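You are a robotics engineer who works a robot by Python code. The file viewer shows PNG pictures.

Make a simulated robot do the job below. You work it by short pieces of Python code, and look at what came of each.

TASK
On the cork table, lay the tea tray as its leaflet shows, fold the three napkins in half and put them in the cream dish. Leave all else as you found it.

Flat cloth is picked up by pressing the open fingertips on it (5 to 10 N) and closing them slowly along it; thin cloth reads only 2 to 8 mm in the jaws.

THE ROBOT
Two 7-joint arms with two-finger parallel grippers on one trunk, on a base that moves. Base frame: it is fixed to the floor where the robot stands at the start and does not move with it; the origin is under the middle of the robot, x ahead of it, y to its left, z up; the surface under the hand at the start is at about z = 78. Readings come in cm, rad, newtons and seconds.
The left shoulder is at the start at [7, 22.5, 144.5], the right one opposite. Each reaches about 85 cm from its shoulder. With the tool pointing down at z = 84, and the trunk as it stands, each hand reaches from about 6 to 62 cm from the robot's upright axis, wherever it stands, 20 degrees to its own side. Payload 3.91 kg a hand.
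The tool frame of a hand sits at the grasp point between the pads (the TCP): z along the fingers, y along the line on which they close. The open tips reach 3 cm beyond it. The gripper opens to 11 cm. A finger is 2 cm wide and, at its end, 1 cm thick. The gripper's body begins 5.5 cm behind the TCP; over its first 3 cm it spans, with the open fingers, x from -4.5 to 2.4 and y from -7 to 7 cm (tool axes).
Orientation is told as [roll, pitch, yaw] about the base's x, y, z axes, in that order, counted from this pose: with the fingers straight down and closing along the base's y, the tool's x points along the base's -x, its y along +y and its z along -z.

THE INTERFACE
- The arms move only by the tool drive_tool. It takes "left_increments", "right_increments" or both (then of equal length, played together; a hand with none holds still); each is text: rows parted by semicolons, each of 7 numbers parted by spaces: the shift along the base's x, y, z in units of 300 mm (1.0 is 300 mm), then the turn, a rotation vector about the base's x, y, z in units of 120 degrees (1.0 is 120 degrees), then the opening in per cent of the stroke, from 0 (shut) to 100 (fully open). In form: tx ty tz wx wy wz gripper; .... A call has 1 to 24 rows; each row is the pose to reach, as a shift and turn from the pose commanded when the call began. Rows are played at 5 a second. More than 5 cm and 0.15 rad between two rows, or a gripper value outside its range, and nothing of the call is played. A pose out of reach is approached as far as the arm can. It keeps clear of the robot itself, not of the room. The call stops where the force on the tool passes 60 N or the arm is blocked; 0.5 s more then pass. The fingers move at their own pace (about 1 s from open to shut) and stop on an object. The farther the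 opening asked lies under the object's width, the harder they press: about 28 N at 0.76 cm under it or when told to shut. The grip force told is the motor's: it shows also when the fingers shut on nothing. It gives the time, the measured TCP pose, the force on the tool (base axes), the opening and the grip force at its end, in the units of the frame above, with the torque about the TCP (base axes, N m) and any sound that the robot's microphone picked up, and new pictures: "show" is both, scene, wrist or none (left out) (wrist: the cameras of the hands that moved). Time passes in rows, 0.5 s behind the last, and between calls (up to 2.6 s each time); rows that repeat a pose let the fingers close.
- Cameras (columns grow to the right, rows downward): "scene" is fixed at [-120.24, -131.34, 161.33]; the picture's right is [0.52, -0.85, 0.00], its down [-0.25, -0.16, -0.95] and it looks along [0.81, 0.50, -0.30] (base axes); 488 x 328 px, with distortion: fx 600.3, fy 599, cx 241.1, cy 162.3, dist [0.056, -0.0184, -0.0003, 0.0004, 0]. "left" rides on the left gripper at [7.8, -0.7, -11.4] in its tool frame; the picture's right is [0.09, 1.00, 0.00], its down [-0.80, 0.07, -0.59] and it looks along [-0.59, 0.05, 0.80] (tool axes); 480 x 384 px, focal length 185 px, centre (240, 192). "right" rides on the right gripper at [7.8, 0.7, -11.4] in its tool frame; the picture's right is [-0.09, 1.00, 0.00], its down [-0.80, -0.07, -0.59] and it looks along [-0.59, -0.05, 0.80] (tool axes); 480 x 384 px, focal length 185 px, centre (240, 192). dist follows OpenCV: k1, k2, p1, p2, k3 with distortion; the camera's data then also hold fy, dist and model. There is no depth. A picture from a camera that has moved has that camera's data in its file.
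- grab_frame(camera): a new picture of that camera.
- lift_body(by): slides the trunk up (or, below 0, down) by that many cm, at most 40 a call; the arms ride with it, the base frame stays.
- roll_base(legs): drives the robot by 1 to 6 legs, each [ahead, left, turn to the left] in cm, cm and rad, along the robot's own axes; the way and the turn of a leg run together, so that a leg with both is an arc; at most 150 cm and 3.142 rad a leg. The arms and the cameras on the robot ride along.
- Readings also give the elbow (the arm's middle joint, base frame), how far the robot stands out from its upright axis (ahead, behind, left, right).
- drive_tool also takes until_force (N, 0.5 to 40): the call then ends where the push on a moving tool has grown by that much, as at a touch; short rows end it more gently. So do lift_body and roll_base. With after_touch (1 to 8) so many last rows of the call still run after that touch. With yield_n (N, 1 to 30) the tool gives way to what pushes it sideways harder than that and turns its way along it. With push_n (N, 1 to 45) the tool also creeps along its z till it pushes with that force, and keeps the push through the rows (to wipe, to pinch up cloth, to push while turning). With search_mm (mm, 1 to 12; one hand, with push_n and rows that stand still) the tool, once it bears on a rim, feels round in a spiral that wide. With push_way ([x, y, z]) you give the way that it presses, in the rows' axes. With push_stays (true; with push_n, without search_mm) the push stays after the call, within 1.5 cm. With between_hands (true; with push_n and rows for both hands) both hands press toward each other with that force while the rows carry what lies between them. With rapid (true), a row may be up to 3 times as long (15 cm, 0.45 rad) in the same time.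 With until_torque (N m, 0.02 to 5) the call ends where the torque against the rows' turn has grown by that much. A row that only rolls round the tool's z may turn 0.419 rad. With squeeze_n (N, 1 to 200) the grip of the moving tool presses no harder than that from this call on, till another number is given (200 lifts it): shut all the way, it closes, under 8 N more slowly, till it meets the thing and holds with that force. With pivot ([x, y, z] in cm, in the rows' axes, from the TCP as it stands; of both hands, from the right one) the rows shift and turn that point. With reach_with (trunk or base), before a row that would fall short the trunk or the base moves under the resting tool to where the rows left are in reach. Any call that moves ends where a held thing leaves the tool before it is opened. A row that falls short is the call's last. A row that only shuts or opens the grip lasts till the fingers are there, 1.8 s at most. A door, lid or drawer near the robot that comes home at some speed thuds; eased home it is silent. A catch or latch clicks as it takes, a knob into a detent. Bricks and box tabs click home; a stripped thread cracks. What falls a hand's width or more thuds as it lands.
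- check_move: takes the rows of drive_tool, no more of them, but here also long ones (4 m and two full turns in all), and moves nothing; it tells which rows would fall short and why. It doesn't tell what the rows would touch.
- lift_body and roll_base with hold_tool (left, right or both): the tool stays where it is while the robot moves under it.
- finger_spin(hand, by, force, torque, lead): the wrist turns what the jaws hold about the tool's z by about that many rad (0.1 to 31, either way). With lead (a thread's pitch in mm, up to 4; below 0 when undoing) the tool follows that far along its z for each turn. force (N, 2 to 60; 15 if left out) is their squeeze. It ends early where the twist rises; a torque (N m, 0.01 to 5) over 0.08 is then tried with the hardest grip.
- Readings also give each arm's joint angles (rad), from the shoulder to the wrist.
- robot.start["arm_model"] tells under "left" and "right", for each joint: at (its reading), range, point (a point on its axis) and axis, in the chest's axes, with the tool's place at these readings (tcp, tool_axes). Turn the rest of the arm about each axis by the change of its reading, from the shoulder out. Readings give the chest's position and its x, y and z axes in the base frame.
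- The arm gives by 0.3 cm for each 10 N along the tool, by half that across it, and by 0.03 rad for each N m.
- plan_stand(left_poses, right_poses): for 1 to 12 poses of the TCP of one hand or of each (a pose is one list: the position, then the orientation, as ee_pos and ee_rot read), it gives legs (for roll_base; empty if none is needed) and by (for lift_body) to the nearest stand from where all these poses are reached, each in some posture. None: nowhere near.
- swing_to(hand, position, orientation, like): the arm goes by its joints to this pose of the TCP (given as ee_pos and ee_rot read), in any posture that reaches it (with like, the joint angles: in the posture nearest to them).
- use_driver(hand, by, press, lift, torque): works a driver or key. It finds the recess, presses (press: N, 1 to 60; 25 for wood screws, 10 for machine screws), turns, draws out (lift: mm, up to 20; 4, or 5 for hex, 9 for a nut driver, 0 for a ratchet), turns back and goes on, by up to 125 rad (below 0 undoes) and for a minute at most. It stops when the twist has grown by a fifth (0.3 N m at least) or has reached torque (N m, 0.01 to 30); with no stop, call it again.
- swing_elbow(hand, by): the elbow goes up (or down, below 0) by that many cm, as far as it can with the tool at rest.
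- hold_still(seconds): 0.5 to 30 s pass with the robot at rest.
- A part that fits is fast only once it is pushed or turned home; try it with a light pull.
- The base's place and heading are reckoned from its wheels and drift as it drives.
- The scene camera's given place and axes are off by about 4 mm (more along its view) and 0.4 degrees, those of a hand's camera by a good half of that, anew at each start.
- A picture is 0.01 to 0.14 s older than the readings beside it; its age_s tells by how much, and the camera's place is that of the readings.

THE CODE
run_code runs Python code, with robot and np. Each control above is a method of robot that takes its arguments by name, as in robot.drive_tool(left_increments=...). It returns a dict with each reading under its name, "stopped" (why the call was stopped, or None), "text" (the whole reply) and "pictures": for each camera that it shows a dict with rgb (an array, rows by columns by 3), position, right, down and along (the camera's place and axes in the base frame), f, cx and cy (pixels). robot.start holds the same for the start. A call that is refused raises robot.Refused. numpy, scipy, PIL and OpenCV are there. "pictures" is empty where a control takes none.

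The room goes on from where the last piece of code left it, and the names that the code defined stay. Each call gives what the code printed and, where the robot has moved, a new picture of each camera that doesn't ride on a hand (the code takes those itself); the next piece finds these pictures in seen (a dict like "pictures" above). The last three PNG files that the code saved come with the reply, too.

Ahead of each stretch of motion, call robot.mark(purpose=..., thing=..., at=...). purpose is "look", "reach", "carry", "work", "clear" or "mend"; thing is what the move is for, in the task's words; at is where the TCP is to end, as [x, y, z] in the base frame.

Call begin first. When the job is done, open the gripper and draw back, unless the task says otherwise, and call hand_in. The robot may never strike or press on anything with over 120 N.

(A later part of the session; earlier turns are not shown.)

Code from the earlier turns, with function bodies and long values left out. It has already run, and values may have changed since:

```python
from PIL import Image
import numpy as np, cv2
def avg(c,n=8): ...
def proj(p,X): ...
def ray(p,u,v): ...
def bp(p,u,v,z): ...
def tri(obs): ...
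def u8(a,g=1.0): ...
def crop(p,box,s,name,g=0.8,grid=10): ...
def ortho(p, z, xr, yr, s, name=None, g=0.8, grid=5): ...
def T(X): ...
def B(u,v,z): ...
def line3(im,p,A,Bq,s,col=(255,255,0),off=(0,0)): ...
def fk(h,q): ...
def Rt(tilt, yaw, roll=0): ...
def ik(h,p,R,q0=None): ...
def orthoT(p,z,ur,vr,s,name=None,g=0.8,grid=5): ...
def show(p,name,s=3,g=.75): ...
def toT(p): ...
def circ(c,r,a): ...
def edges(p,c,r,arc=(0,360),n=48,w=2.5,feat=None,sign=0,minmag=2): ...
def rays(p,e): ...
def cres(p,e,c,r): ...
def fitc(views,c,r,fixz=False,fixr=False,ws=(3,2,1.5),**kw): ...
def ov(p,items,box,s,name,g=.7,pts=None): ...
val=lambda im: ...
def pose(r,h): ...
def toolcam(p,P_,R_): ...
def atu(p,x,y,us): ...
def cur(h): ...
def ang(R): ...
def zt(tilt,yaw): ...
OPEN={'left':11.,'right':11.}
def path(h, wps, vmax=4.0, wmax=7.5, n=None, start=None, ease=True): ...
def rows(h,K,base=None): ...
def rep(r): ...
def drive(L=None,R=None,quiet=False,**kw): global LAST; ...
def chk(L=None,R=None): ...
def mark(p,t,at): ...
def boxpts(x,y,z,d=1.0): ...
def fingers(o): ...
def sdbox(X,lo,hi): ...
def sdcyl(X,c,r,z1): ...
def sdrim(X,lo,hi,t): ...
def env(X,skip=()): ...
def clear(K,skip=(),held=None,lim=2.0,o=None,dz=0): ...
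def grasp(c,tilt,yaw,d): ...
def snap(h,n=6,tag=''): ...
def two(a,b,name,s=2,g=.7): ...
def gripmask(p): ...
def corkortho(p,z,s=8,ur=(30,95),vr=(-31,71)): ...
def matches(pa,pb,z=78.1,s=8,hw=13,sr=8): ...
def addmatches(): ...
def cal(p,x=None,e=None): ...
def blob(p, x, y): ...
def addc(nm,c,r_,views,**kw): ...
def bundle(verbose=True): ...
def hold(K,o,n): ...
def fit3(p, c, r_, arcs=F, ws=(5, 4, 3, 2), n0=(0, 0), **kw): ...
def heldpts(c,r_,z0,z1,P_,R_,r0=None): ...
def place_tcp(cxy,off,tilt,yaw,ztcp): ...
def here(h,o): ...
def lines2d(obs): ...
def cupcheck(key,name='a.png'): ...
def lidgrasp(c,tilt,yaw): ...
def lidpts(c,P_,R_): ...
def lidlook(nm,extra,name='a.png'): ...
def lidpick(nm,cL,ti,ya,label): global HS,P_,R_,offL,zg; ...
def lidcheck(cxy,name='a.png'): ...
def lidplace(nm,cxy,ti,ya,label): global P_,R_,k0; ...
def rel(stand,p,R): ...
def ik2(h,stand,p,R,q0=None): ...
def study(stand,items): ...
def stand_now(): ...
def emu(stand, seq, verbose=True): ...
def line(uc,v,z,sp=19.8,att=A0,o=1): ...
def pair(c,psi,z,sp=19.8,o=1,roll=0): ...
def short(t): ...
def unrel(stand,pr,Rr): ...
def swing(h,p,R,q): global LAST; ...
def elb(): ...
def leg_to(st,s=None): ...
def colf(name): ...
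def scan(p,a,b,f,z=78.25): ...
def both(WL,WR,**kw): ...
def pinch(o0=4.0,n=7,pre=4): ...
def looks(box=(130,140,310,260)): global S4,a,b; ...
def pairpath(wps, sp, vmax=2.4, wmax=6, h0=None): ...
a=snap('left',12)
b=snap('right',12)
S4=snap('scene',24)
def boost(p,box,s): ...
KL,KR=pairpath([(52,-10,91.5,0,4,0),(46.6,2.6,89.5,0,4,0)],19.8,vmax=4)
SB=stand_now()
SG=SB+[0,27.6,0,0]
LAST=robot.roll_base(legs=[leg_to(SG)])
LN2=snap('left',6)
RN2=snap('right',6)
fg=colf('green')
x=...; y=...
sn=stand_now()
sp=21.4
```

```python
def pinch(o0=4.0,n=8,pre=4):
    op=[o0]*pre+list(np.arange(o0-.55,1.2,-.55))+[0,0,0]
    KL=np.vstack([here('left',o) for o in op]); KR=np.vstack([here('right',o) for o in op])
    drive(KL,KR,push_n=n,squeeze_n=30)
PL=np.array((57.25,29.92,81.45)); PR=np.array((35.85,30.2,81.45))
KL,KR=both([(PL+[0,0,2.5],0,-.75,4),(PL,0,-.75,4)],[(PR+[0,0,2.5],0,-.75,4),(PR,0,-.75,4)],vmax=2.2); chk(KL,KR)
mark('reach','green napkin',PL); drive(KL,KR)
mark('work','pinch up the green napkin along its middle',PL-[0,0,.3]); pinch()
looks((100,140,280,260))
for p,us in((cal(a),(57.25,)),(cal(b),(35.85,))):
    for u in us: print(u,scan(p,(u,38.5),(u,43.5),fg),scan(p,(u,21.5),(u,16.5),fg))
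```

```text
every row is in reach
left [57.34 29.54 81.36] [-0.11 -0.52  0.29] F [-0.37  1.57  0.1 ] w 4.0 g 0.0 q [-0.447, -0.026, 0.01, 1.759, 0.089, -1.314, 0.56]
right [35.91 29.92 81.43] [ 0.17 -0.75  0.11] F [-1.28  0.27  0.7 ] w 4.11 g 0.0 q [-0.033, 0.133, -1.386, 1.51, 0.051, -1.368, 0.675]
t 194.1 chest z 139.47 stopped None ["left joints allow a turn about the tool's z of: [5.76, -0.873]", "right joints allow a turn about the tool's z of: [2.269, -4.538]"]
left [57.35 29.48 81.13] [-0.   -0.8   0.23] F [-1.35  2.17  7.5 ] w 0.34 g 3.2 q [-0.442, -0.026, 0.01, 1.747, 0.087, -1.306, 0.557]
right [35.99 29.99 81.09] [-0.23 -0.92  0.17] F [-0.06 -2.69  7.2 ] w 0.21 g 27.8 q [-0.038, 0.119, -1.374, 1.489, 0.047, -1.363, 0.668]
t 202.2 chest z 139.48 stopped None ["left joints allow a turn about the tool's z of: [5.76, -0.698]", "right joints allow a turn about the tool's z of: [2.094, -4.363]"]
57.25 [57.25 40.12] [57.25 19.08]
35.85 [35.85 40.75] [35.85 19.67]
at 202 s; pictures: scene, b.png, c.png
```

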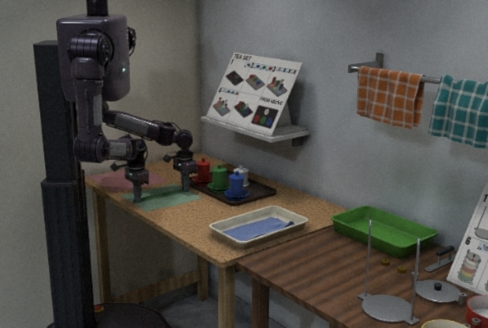

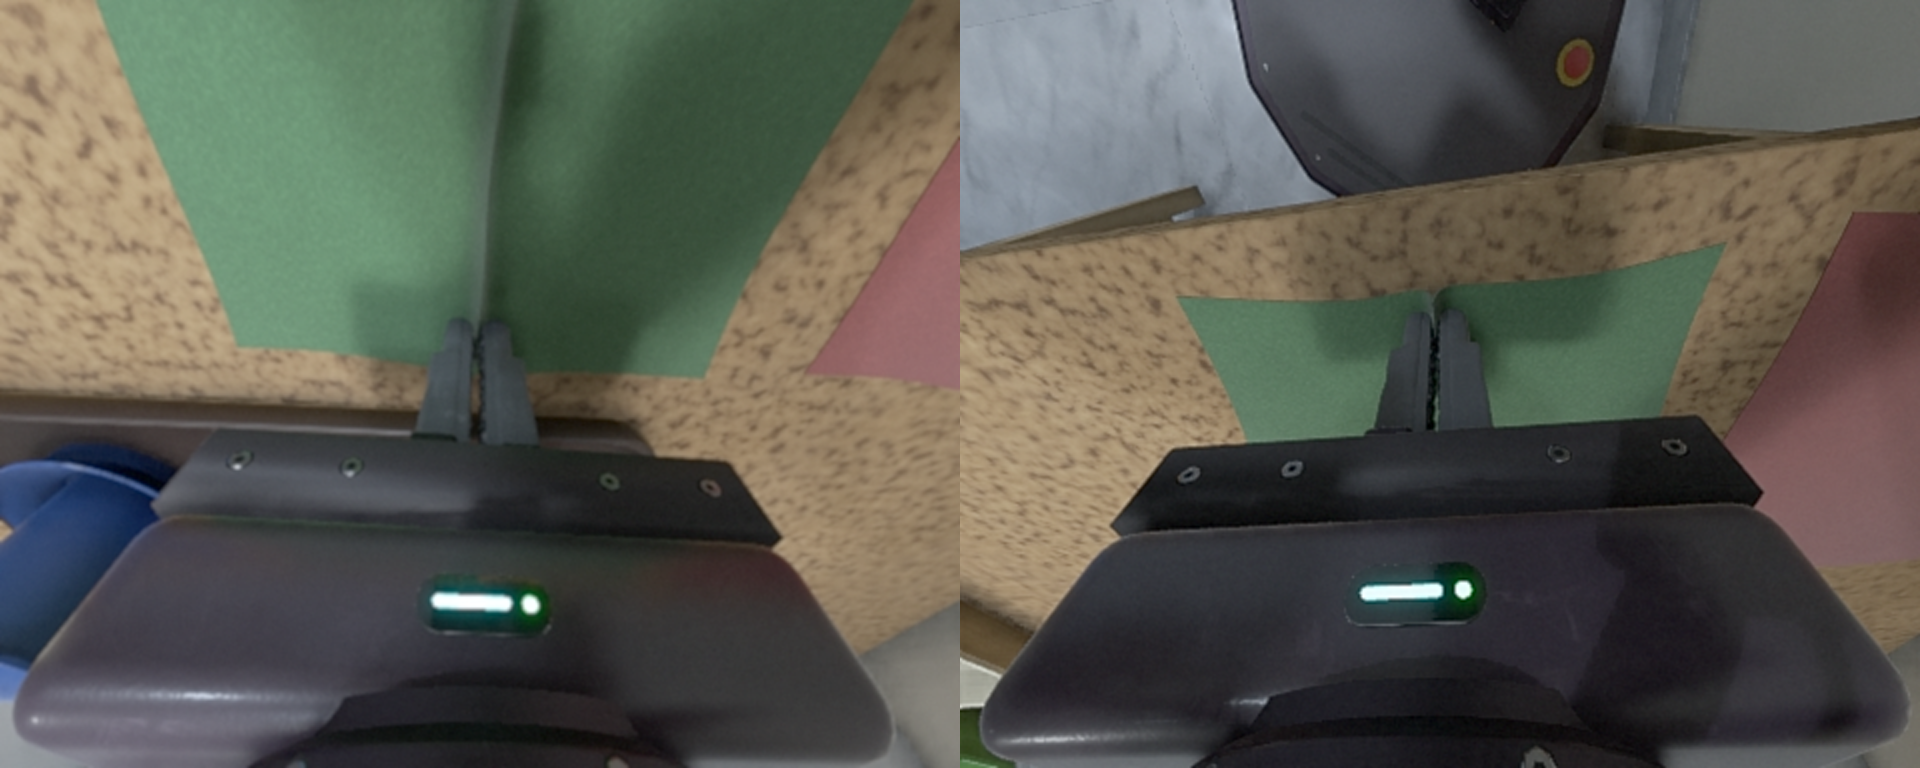

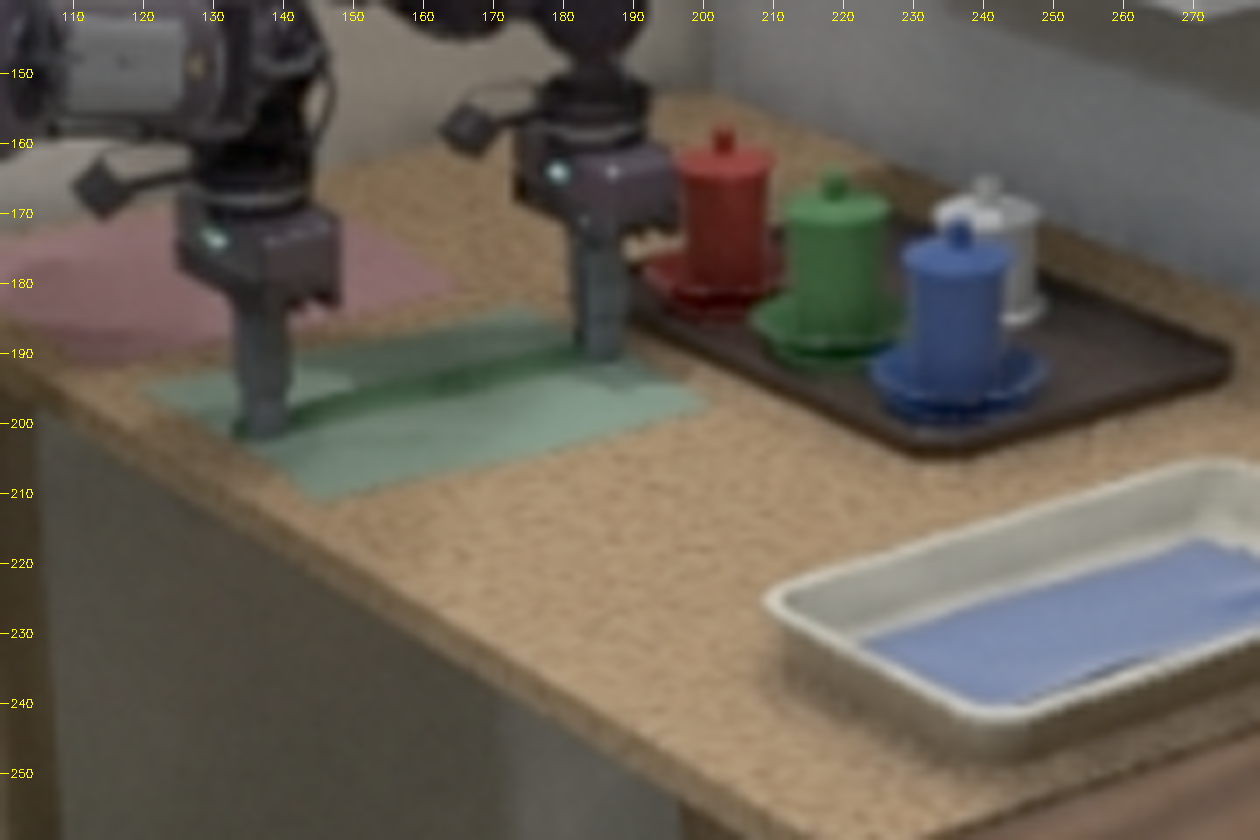

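```python
drive(here('left',0),here('right',0))
assert LAST['left_grasp_force']>20 and LAST['right_grasp_force']>20
PL=cur('left')[0]; PR=cur('right')[0]
KL,KR=both([(PL+[0,0,11.8],0,-.8,0)],[(PR+[0,0,11.8],0,-.8,0)],vmax=2.0); chk(KL,KR)
mark('work','fold the green napkin in half',KL[-1]); drive(KL,KR); elb(); looks((100,120,280,240))
```

```text
left [57.35 29.48 81.13] [-0.   -0.75  0.29] F [-1.22  2.11  7.7 ] w 0.34 g 3.0 q [-0.442, -0.026, 0.01, 1.747, 0.089, -1.307, 0.557]
right [35.99 29.99 81.09] [-0.23 -0.92  0.17] F [-0.02 -2.79  7.  ] w 0.21 g 27.8 q [-0.038, 0.119, -1.374, 1.489, 0.047, -1.363, 0.668]
t 202.5 chest z 139.48 stopped None ["left joints allow a turn about the tool's z of: [5.76, -0.698]", "right joints allow a turn about the tool's z of: [2.094, -4.363]"]
Traceback (most recent call last):
  File "code85", line 3, in <module>
    assert LAST['left_grasp_force']>20 and LAST['right_grasp_force']>20
           ^^^^^^^^^^^^^^^^^^^^^^^^^^^^^^^^^^^^^^^^^^^^^^^^^^^^^^^^^^^^
AssertionError
at 203 s; pictures: scene
```

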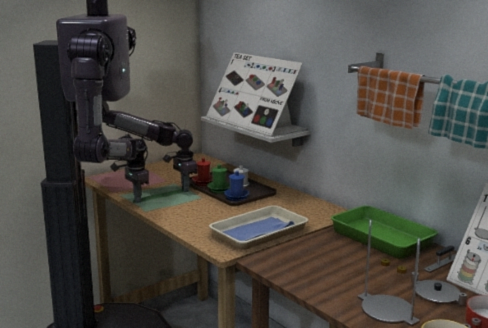

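```python
drive(np.vstack([here('left',0)]*2),np.vstack([here('right',0)]*2),squeeze_n=200)
```

```text
left [57.35 29.48 81.13] [-0.   -0.8   0.29] F [-1.31  2.07  7.5 ] w 0.34 g 3.3 q [-0.442, -0.026, 0.01, 1.747, 0.089, -1.307, 0.557]
right [35.99 29.99 81.09] [-0.23 -0.92  0.17] F [-0.08 -2.91  7.3 ] w 0.21 g 28.1 q [-0.038, 0.119, -1.374, 1.489, 0.047, -1.363, 0.668]
t 203.0 chest z 139.48 stopped None ["left joints allow a turn about the tool's z of: [5.76, -0.698]", "right joints allow a turn about the tool's z of: [2.094, -4.363]"]
at 203 s; pictures: scene
```

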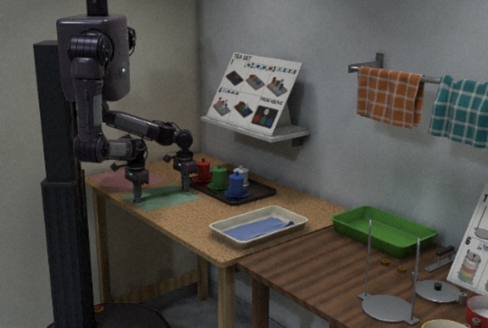

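```python
print(LAST['text'][-500:])
mark('mend','firm the left pinch on the green napkin',cur('left')[0])
drive(np.vstack([here('left',o) for o in (1.3,0,0)]))
looks((100,140,280,260))
for p,us in((cal(a),(57.25,)),(cal(b),(35.85,))):
    for u in us: print(u,scan(p,(u,38.5),(u,43.5),fg),scan(p,(u,21.5),(u,16.5),fg))
```

```text
ght_grasp_force: 28.1
right_joint angles: [-0.038, 0.119, -1.374, 1.489, 0.047, -1.363, 0.668]
right_elbow: [11.3, 4.0, 109.5]
left joints allow a turn about the tool's z of: [5.76, -0.698]
right joints allow a turn about the tool's z of: [2.094, -4.363]
trunk travel left (down, up): [-89.0, 5.0]
robot x, y, heading: [28.93, 21.5, -1.037]
stands out: [36.0, 26.0, 29.0, 30.0]
chest position: [28.94, 21.63, 139.48]
chest axes: [[0.5104, -0.86, -0.0004], [0.86, 0.5104, 0.0], [0.0002, -0.0003, 1.0]]
left [57.4  29.47 81.15] [ 0.11 -0.75  0.11] F [ 0.07 -0.19 -0.9 ] w 0.23 g 3.9 q [-0.443, -0.03, 0.014, 1.751, 0.086, -1.304, 0.553]
right [36.   29.99 81.09] [-0.29 -0.92  0.17] F [-1.06 -2.86  7.9 ] w 0.21 g 28.0 q [-0.038, 0.12, -1.374, 1.489, 0.045, -1.363, 0.668]
t 209.2 chest z 139.48 stopped None ["left joints allow a turn about the tool's z of: [5.76, -0.698]"]
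57.25 [57.25 40.  ] [57.25 19.04]
35.85 [35.85 40.75] [35.85 19.67]
at 209 s; pictures: scene, b.png, c.png
```

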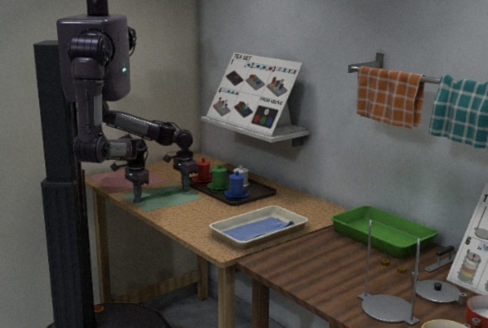

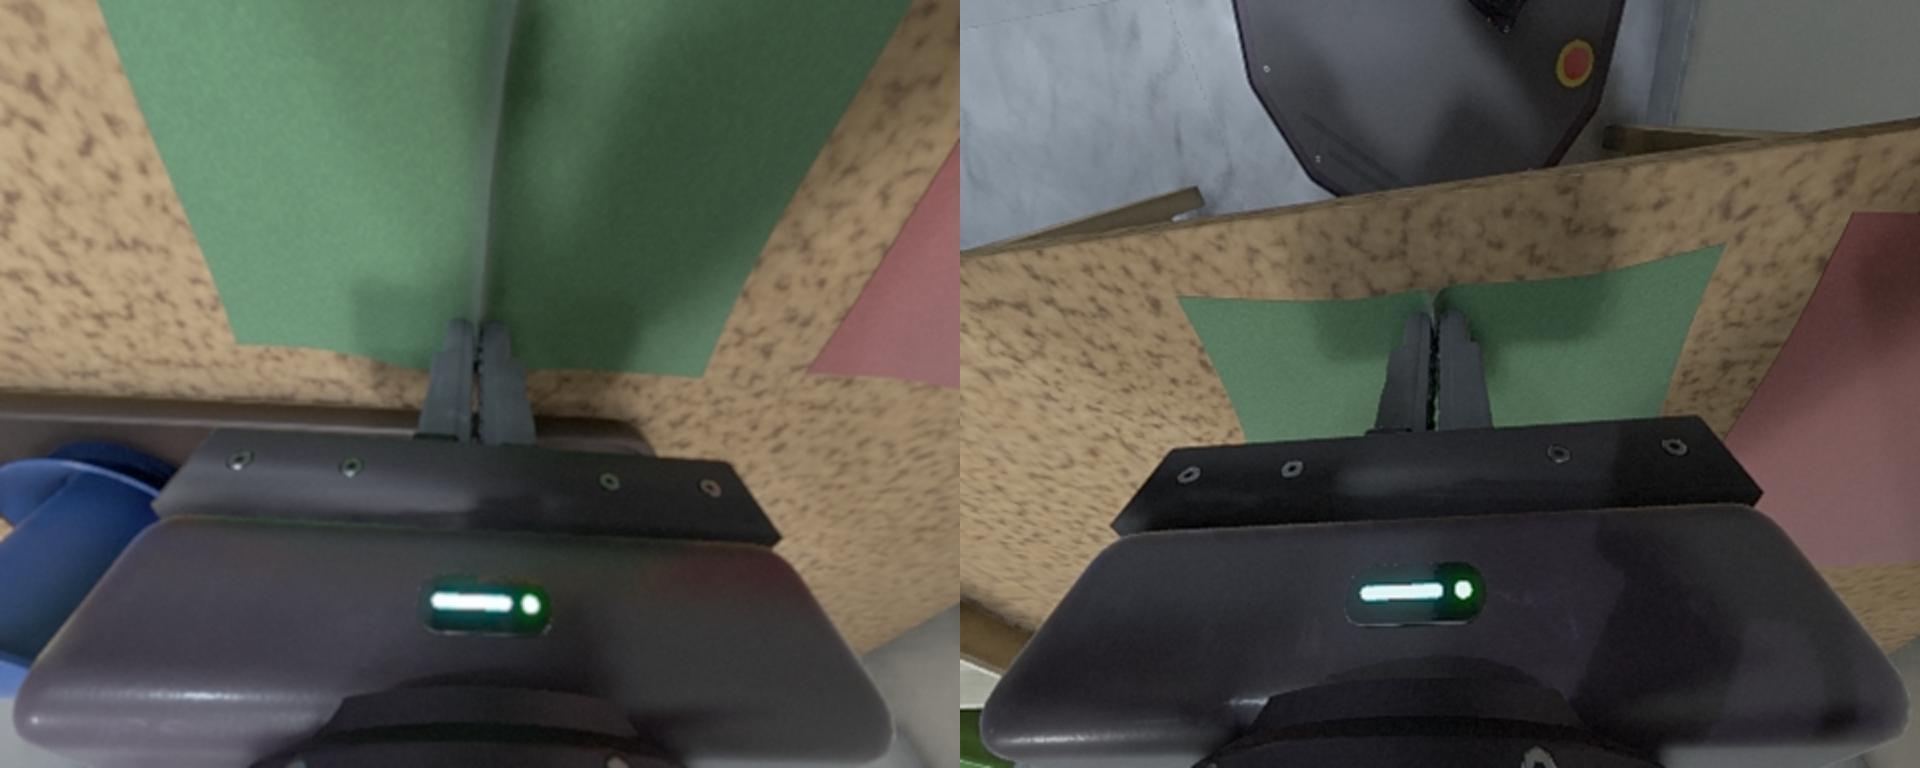

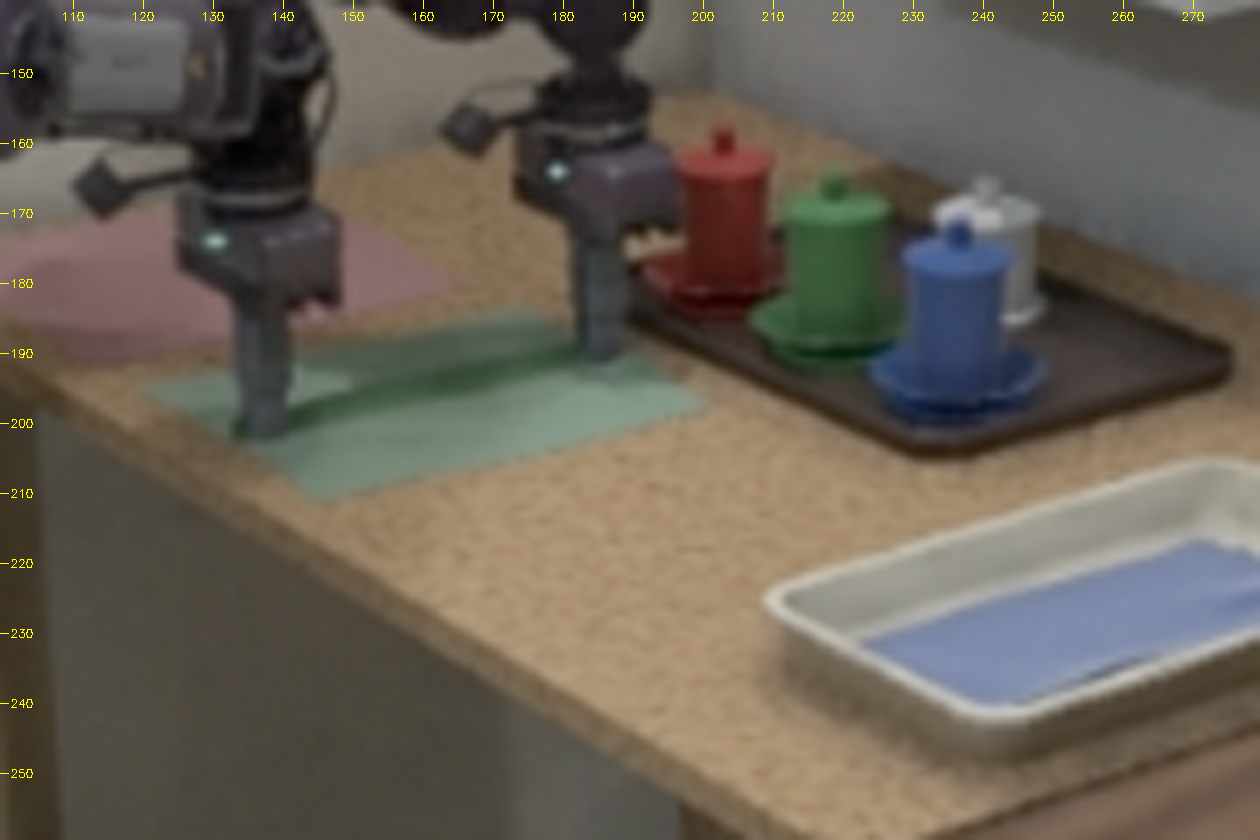

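```python
PL=cur('left')[0]; PR=cur('right')[0]
KL,KR=both([(PL+[-.1,0,11.5],0,-1.2,0)],[(PR+[.05,0,11.8],0,-1.2,0)],vmax=1.8); chk(KL,KR)
mark('work','fold the green napkin in half',KL[-1]); drive(KL,KR); elb(); looks((100,120,280,240))
```

```text
every row is in reach
left [57.22 29.59 92.24] [-0.   -1.21  0.  ] F [-1.37  1.09 -1.  ] w 0.23 g 4.5 q [-0.518, 0.016, -0.021, 2.114, 0.115, -1.595, 0.565]
right [36.02 29.94 92.5 ] [-0.  -0.8  0. ] F [-1.09  0.34 -3.  ] w 0.21 g 27.8 q [-0.019, 0.168, -1.403, 1.848, 0.066, -1.679, 0.679]
t 211.3 chest z 139.47 stopped None ["left joints allow a turn about the tool's z of: [2.094, -3.142]", "right joints allow a turn about the tool's z of: [3.142, -0.698]"]
elbows [ 29.04  52.12 112.4 ] [  8.75   6.28 109.6 ] [35.0, 26.0, 29.0, 31.0] stand [ 19.53  30.29 -38.85 139.47]
at 212 s; pictures: scene, b.png, c.png
```

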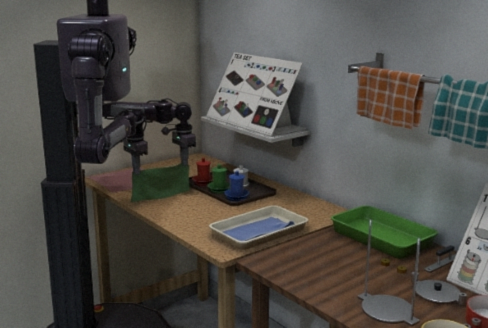

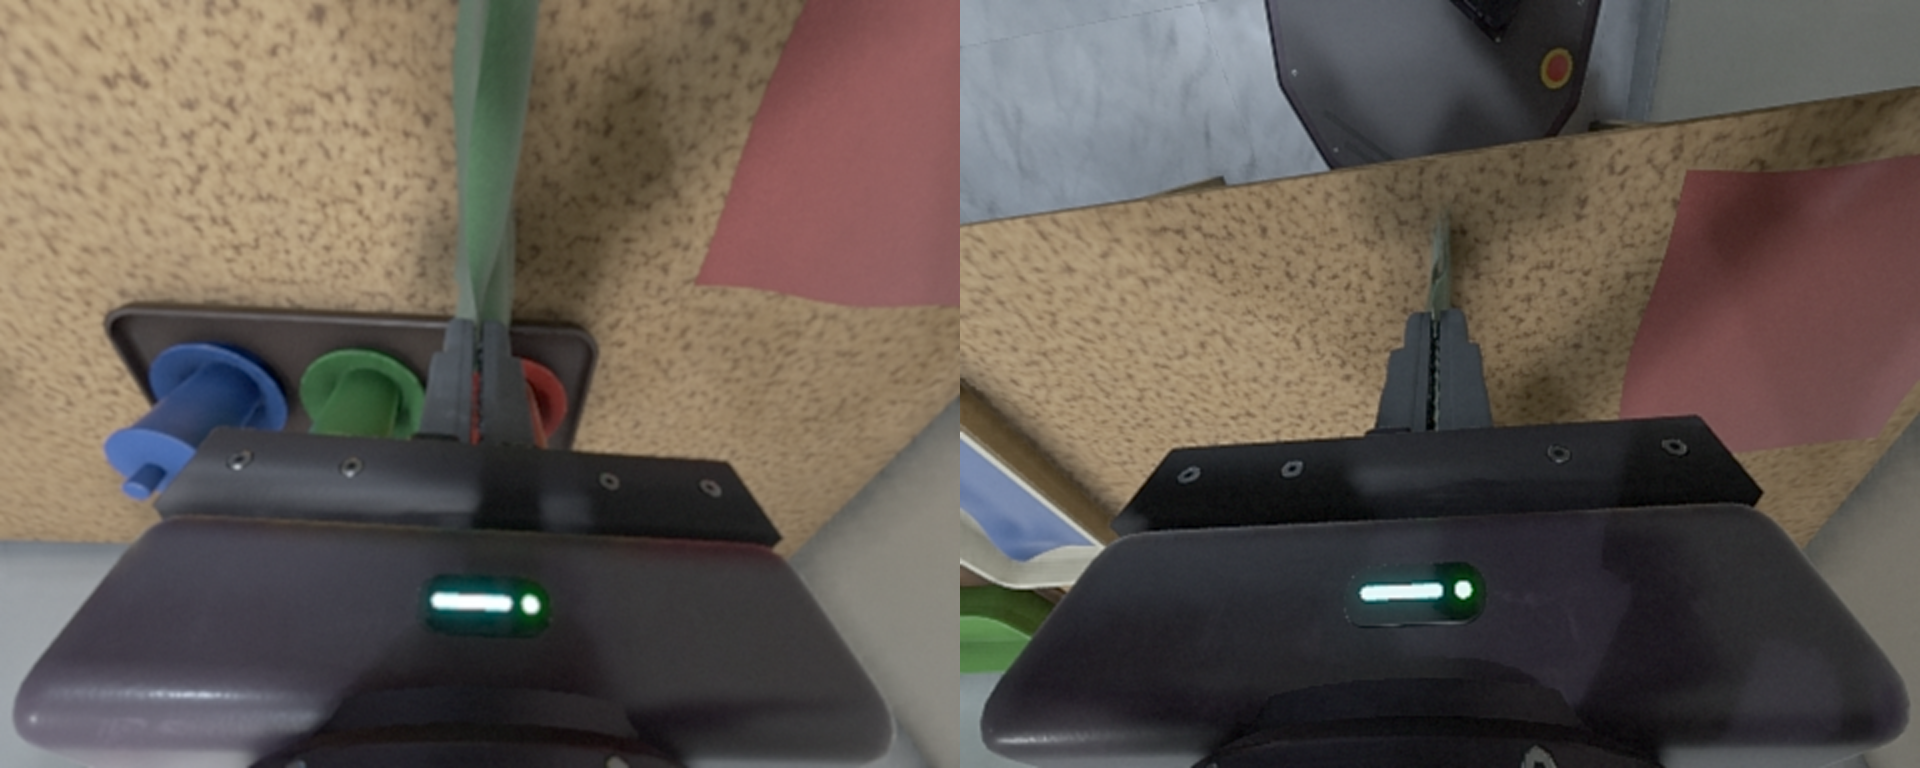

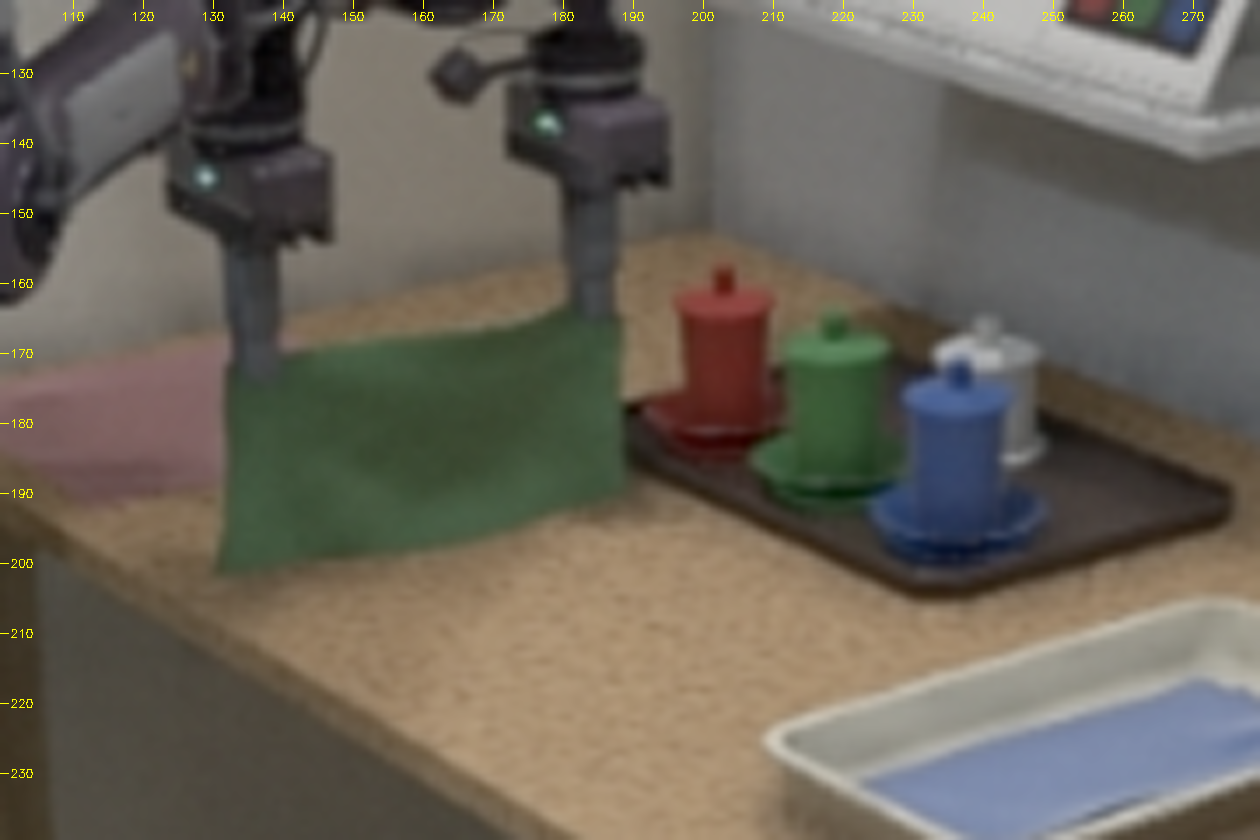

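```python
SD2=np.array((18.8,3.0,-43,139.5))
mark('carry','green napkin to the cream dish',(56.5,-.4,92.3))
LAST=robot.roll_base(legs=[leg_to(SD2)]); rep(LAST); elb(); looks((140,140,320,260))
x=ortho(cal(a),81.8,(36,74),(-34,-6),20,None,grid=2); y=ortho(cal(b),81.8,(36,74),(-34,-6),20,None,grid=2)
Image.fromarray(np.hstack([x,y])).save('a.png')
```

```text
left [56.12  0.21 92.22] [-0.   -5.62  0.11] F [ 1.58  0.91 -0.8 ] w 0.23 g 4.5 q [-0.518, 0.016, -0.021, 2.114, 0.115, -1.593, 0.565]
right [35.01  2.14 92.5 ] [-0.   -5.22  0.11] F [-1.31 -2.2   0.6 ] w 0.21 g 28.1 q [-0.021, 0.168, -1.403, 1.848, 0.066, -1.679, 0.679]
t 214.8 chest z 139.47 stopped None []
elbows [ 29.74  24.94 112.5 ] [  5.94 -19.24 109.6 ] [35.0, 26.0, 29.0, 32.0] stand [ 18.68   4.22 -43.2  139.47]
at 216 s; pictures: scene, b.png, c.png, a.png
```

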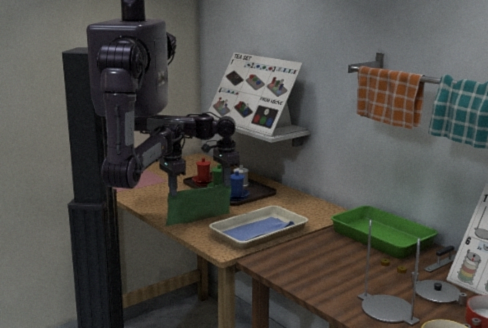

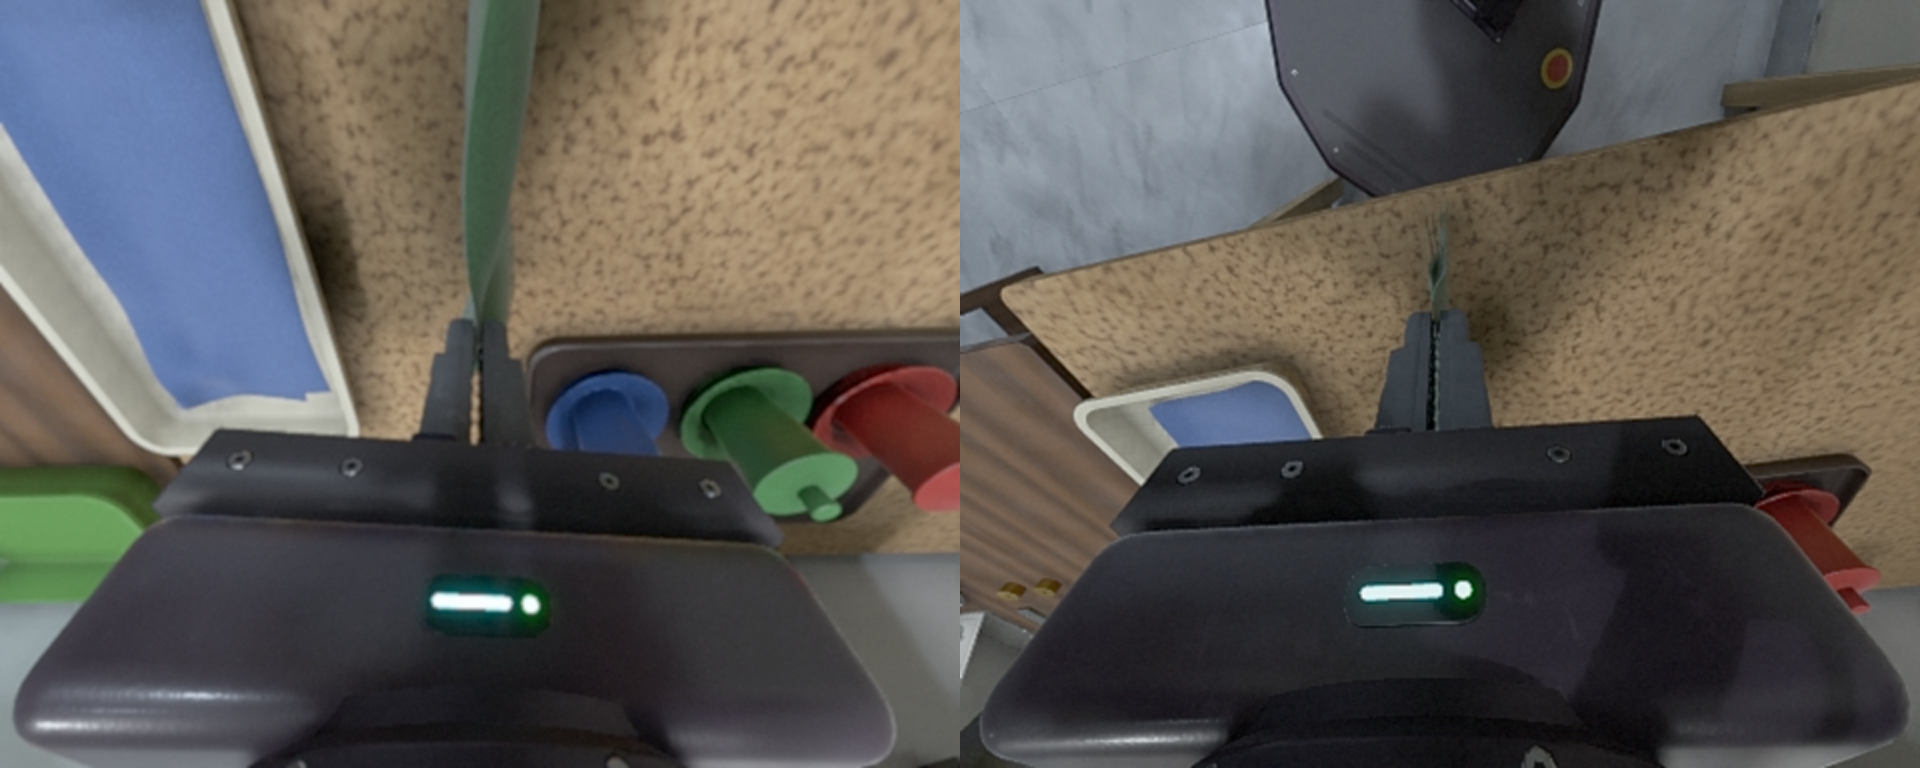

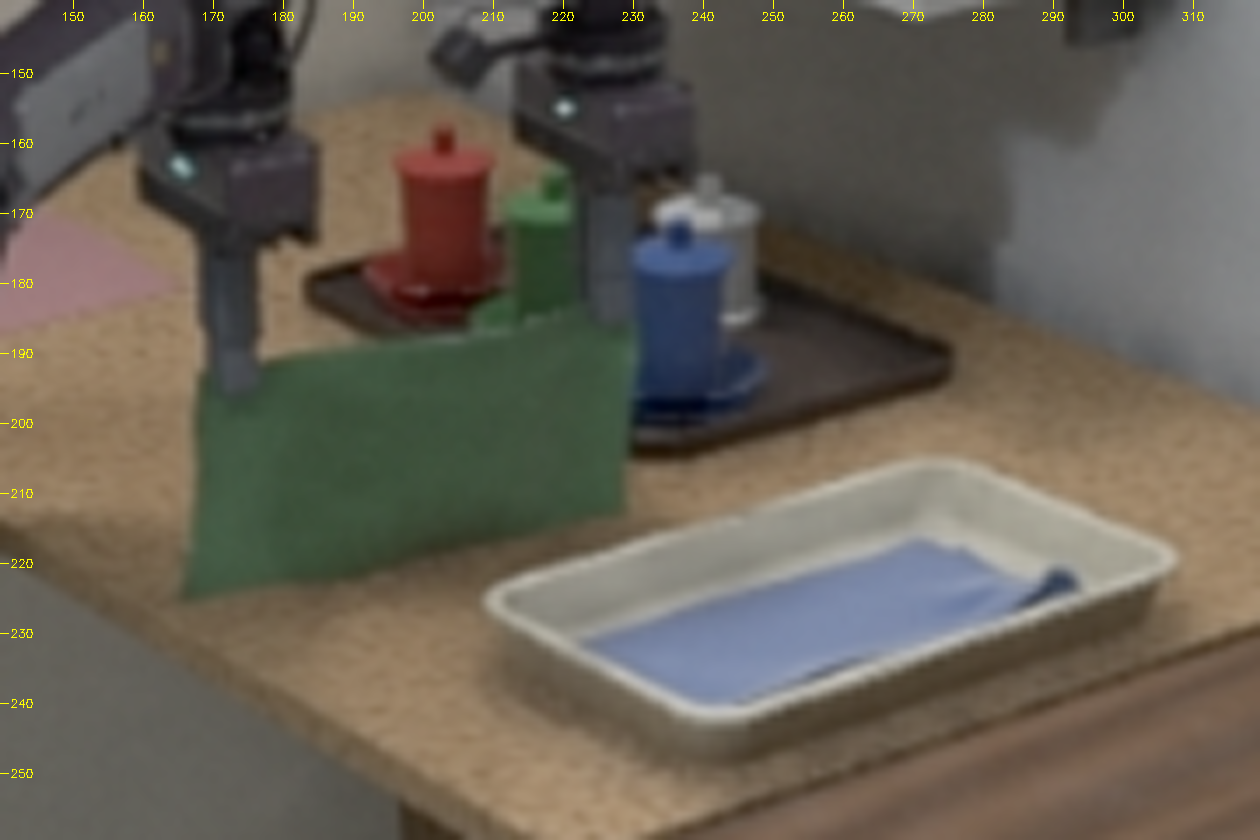

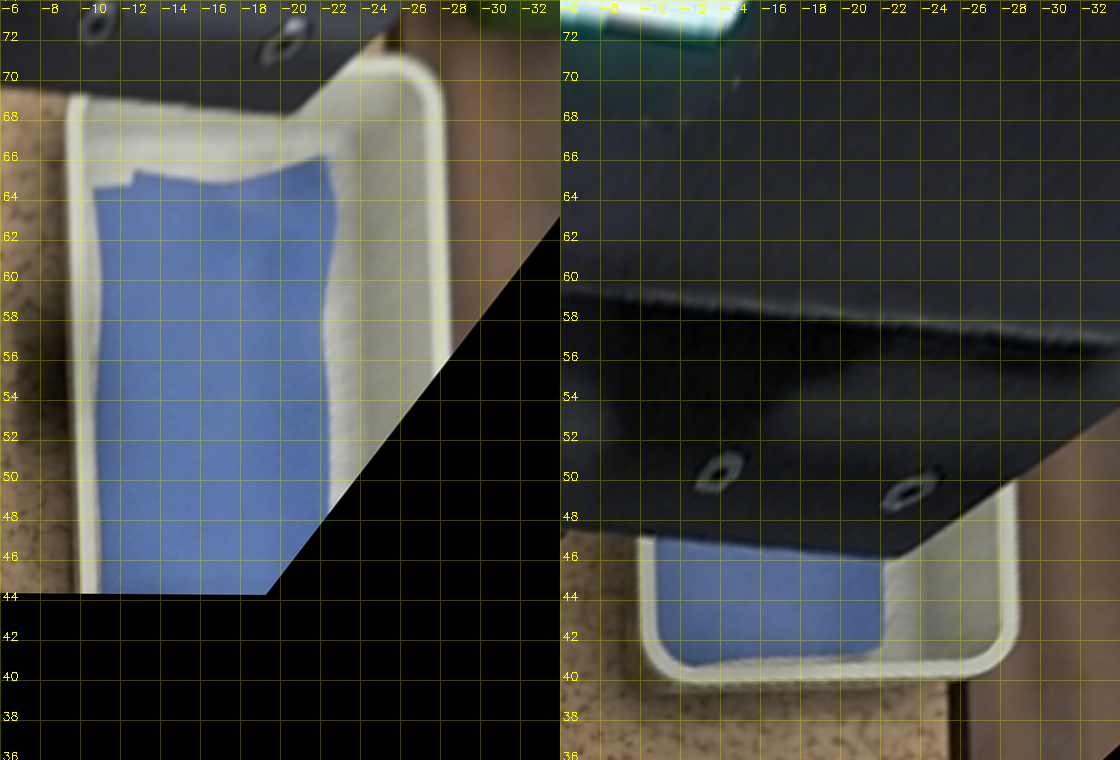

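```python
DU,DV,DP=55.75,-19.2,1.7
SP=np.linalg.norm(cur('left')[0]-cur('right')[0])+.1; print(SP)
def drapeW(dz): return [(DU,DV+8.7,92.1,DP,0,0),(DU,DV+4.2,90+dz/2,DP,0,3),(DU+.05,DV,86.4+dz,DP,0,8),(DU+.1,DV-2.5,83.9+dz,DP,0,11),(DU+.1,DV-4.5,82.2+dz,DP,0,12)]
W=[(47.5,-2.2,92.4,-3.5,0,0),(54,-6.3,92.4,.5,0,0)]+drapeW(.5)
KL,KR=pairpath(W,SP,vmax=1.7); print(len(KL)); chk(KL,KR)
emu(stand_now(),[line(DU,DV-4.5,82.7,SP,att=(0,DP,12)),line(DU,DV-6.4,83.6,SP,att=(0,DP,12)),line(DU,DV-6.5,86,SP,att=(0,DP,9))])
```

```text
21.30611704202351
22
every row is in reach
[ 18.68   4.22 -43.2  139.47] every row is in reach
at 216 s; pictures: scene
```

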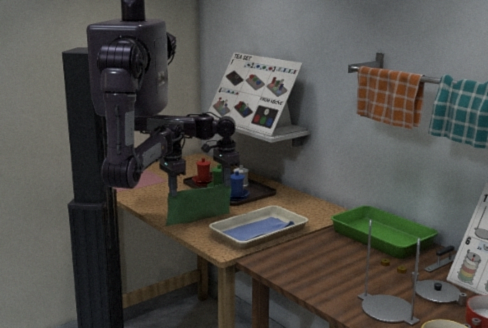

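```python
mark('carry','green napkin into the cream dish',KL[-1]); drive(KL,KR); looks((170,140,340,260))
def dishortho(z=79.2):
    x=ortho(cal(a),z,(54,72),(-30,-9),34,None,grid=1,g=.9); y=ortho(cal(b),z,(37,55),(-30,-9),34,None,grid=1,g=.9)
    Image.fromarray(np.hstack([x,y])).save('a.png')
dishortho()
```

```text
left [ 66.49 -23.43  82.68] [ 0.11  1.77 11.92] F [ 0.33  0.55 -2.5 ] w 0.23 g 3.4 q [0.539, -0.115, -0.314, 0.691, 0.204, -1.417, 0.908]
right [ 45.16 -24.    82.67] [ 0.17  1.77 11.69] F [ 0.98 -0.91 -0.2 ] w 0.21 g 27.8 q [-0.019, -0.15, -0.269, 1.354, -0.278, -1.466, -0.234]
t 221.0 chest z 139.47 stopped None ["left joints allow a turn about the tool's z of: [5.061, -1.047]", "right joints allow a turn about the tool's z of: [0.0, -5.236]"]
at 221 s; pictures: scene, b.png, c.png, a.png
```

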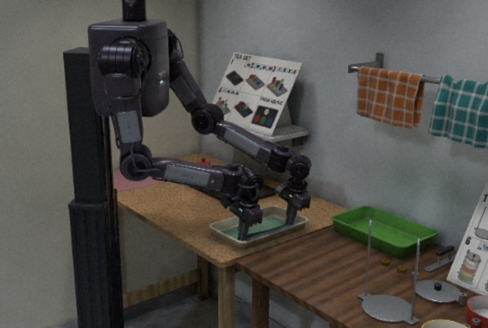

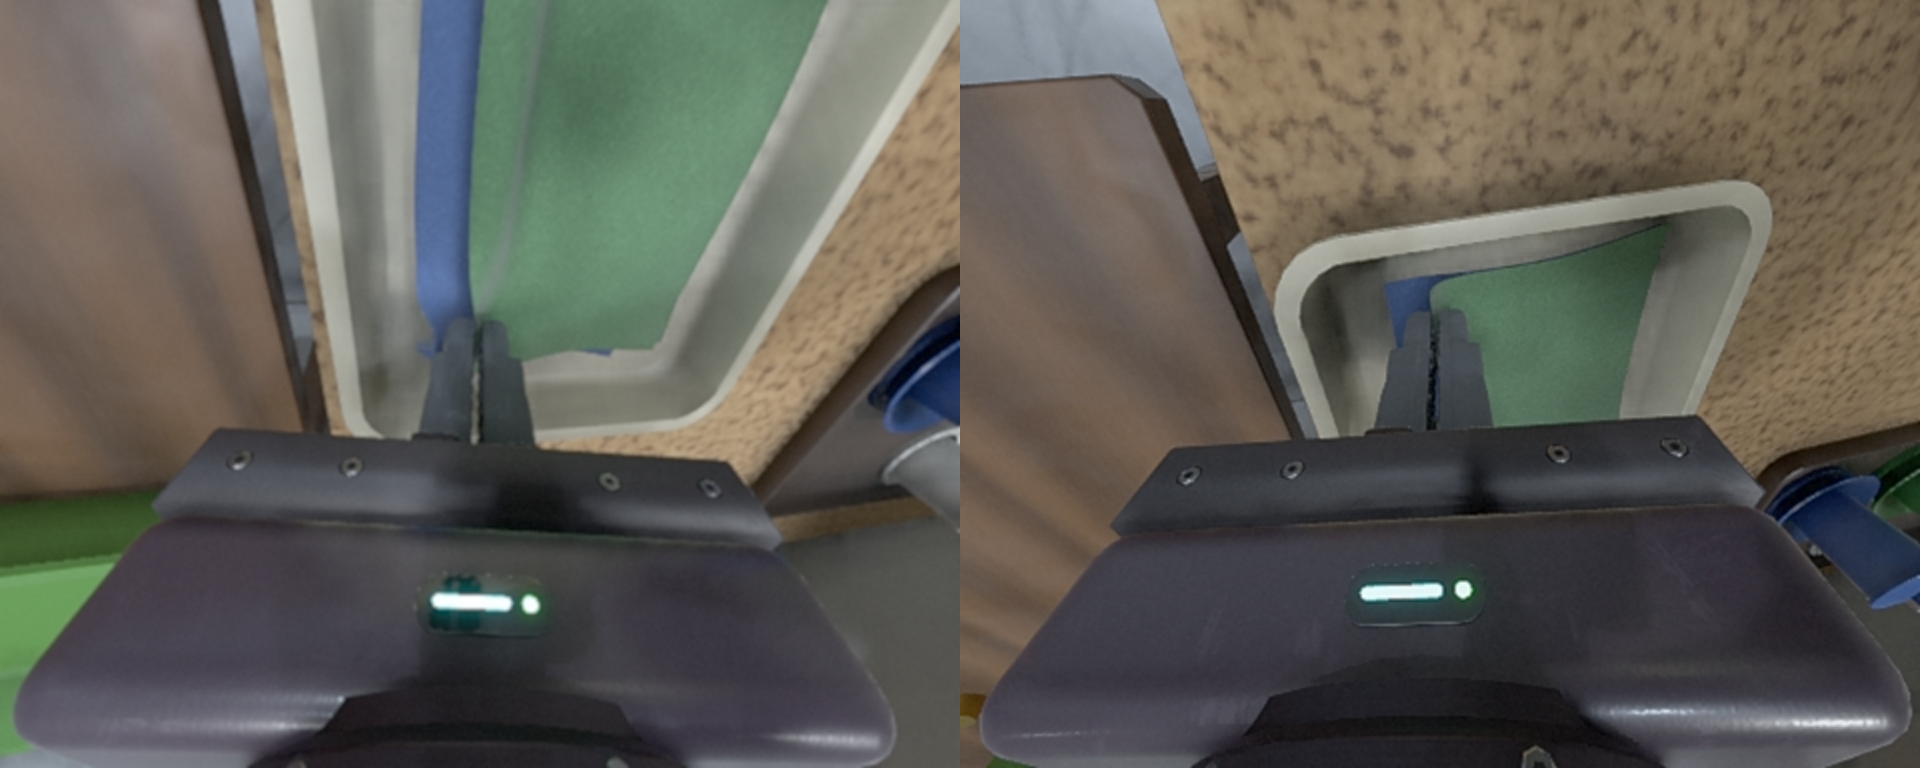

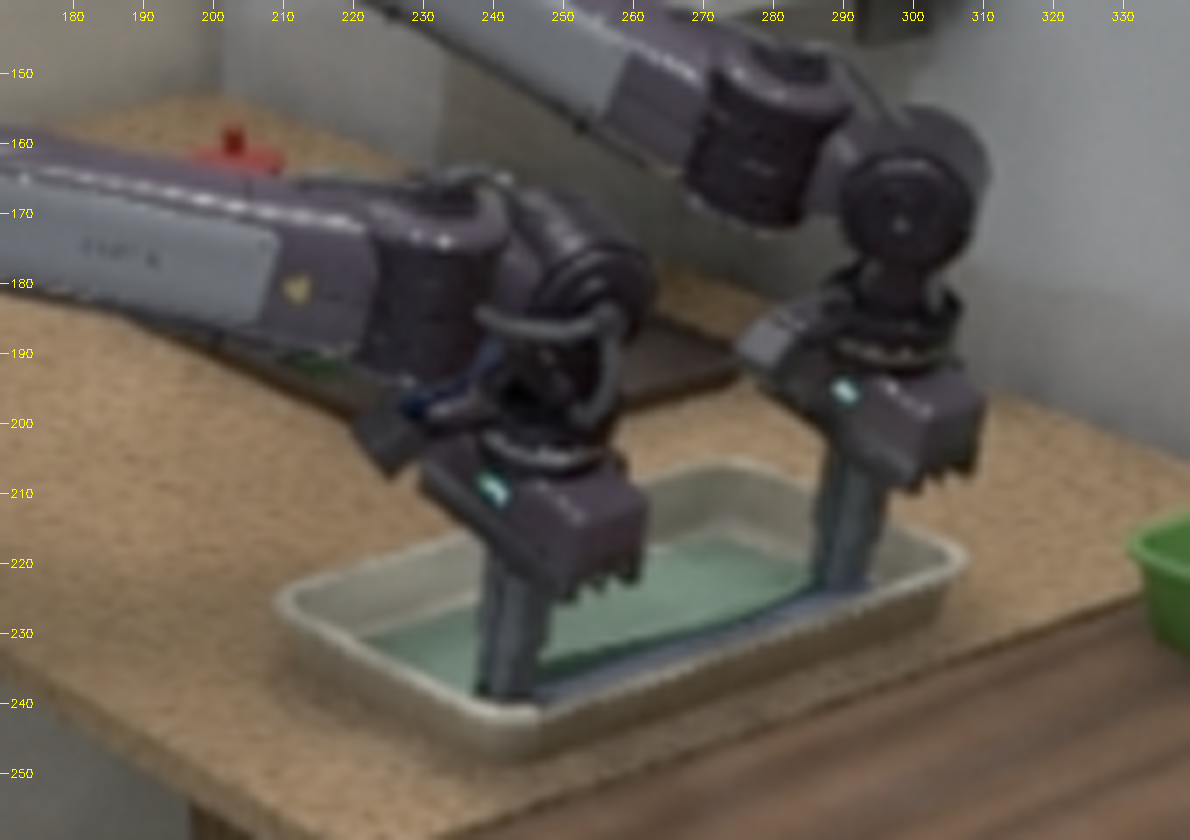

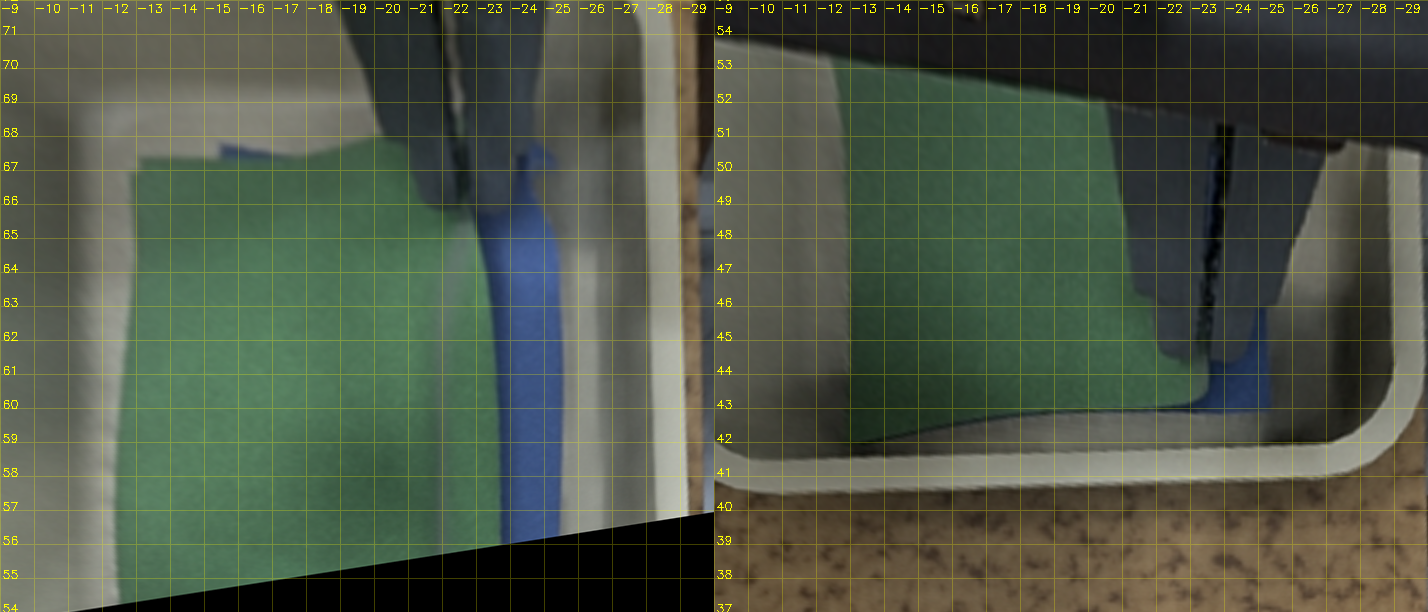

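```python
def release(dz):
    k0L=here('left',1.4); k0R=here('right',1.4); OPEN['left']=OPEN['right']=1.4
    KL,KR=pairpath([(DU+.1,DV-6.25,83.15+dz,DP,1.4,12),(DU+.1,DV-6.6,86+dz,DP,1.4,9),(DU,DV-5,91,DP,3,2)],SP,vmax=1.5)
    KL=np.vstack([k0L,KL]); KR=np.vstack([k0R,KR]); chk(KL,KR); return KL,KR
KL,KR=release(.5)
mark('clear','green napkin',KL[-1]); drive(KL,KR); looks((170,140,340,260)); dishortho()
```

```text
every row is in reach
left [ 66.43 -23.9   91.01] [-0.    1.54  2.41] F [-0.32  2.55 -1.5 ] w 2.83 g 0.0 q [0.358, -0.07, -0.267, 1.208, 0.225, -1.606, 0.829]
right [ 45.09 -24.51  90.96] [-0.17  1.54  2.58] F [-1.5  -1.42  0.3 ] w 3.09 g 0.0 q [-0.038, -0.066, -0.4, 1.646, -0.421, -1.662, 0.037]
t 228.8 chest z 139.44 stopped None ["left joints allow a turn about the tool's z of: [5.76, -1.745]", "right joints allow a turn about the tool's z of: [4.363, -1.396]"]
at 229 s; pictures: scene, b.png, c.png, a.png
```

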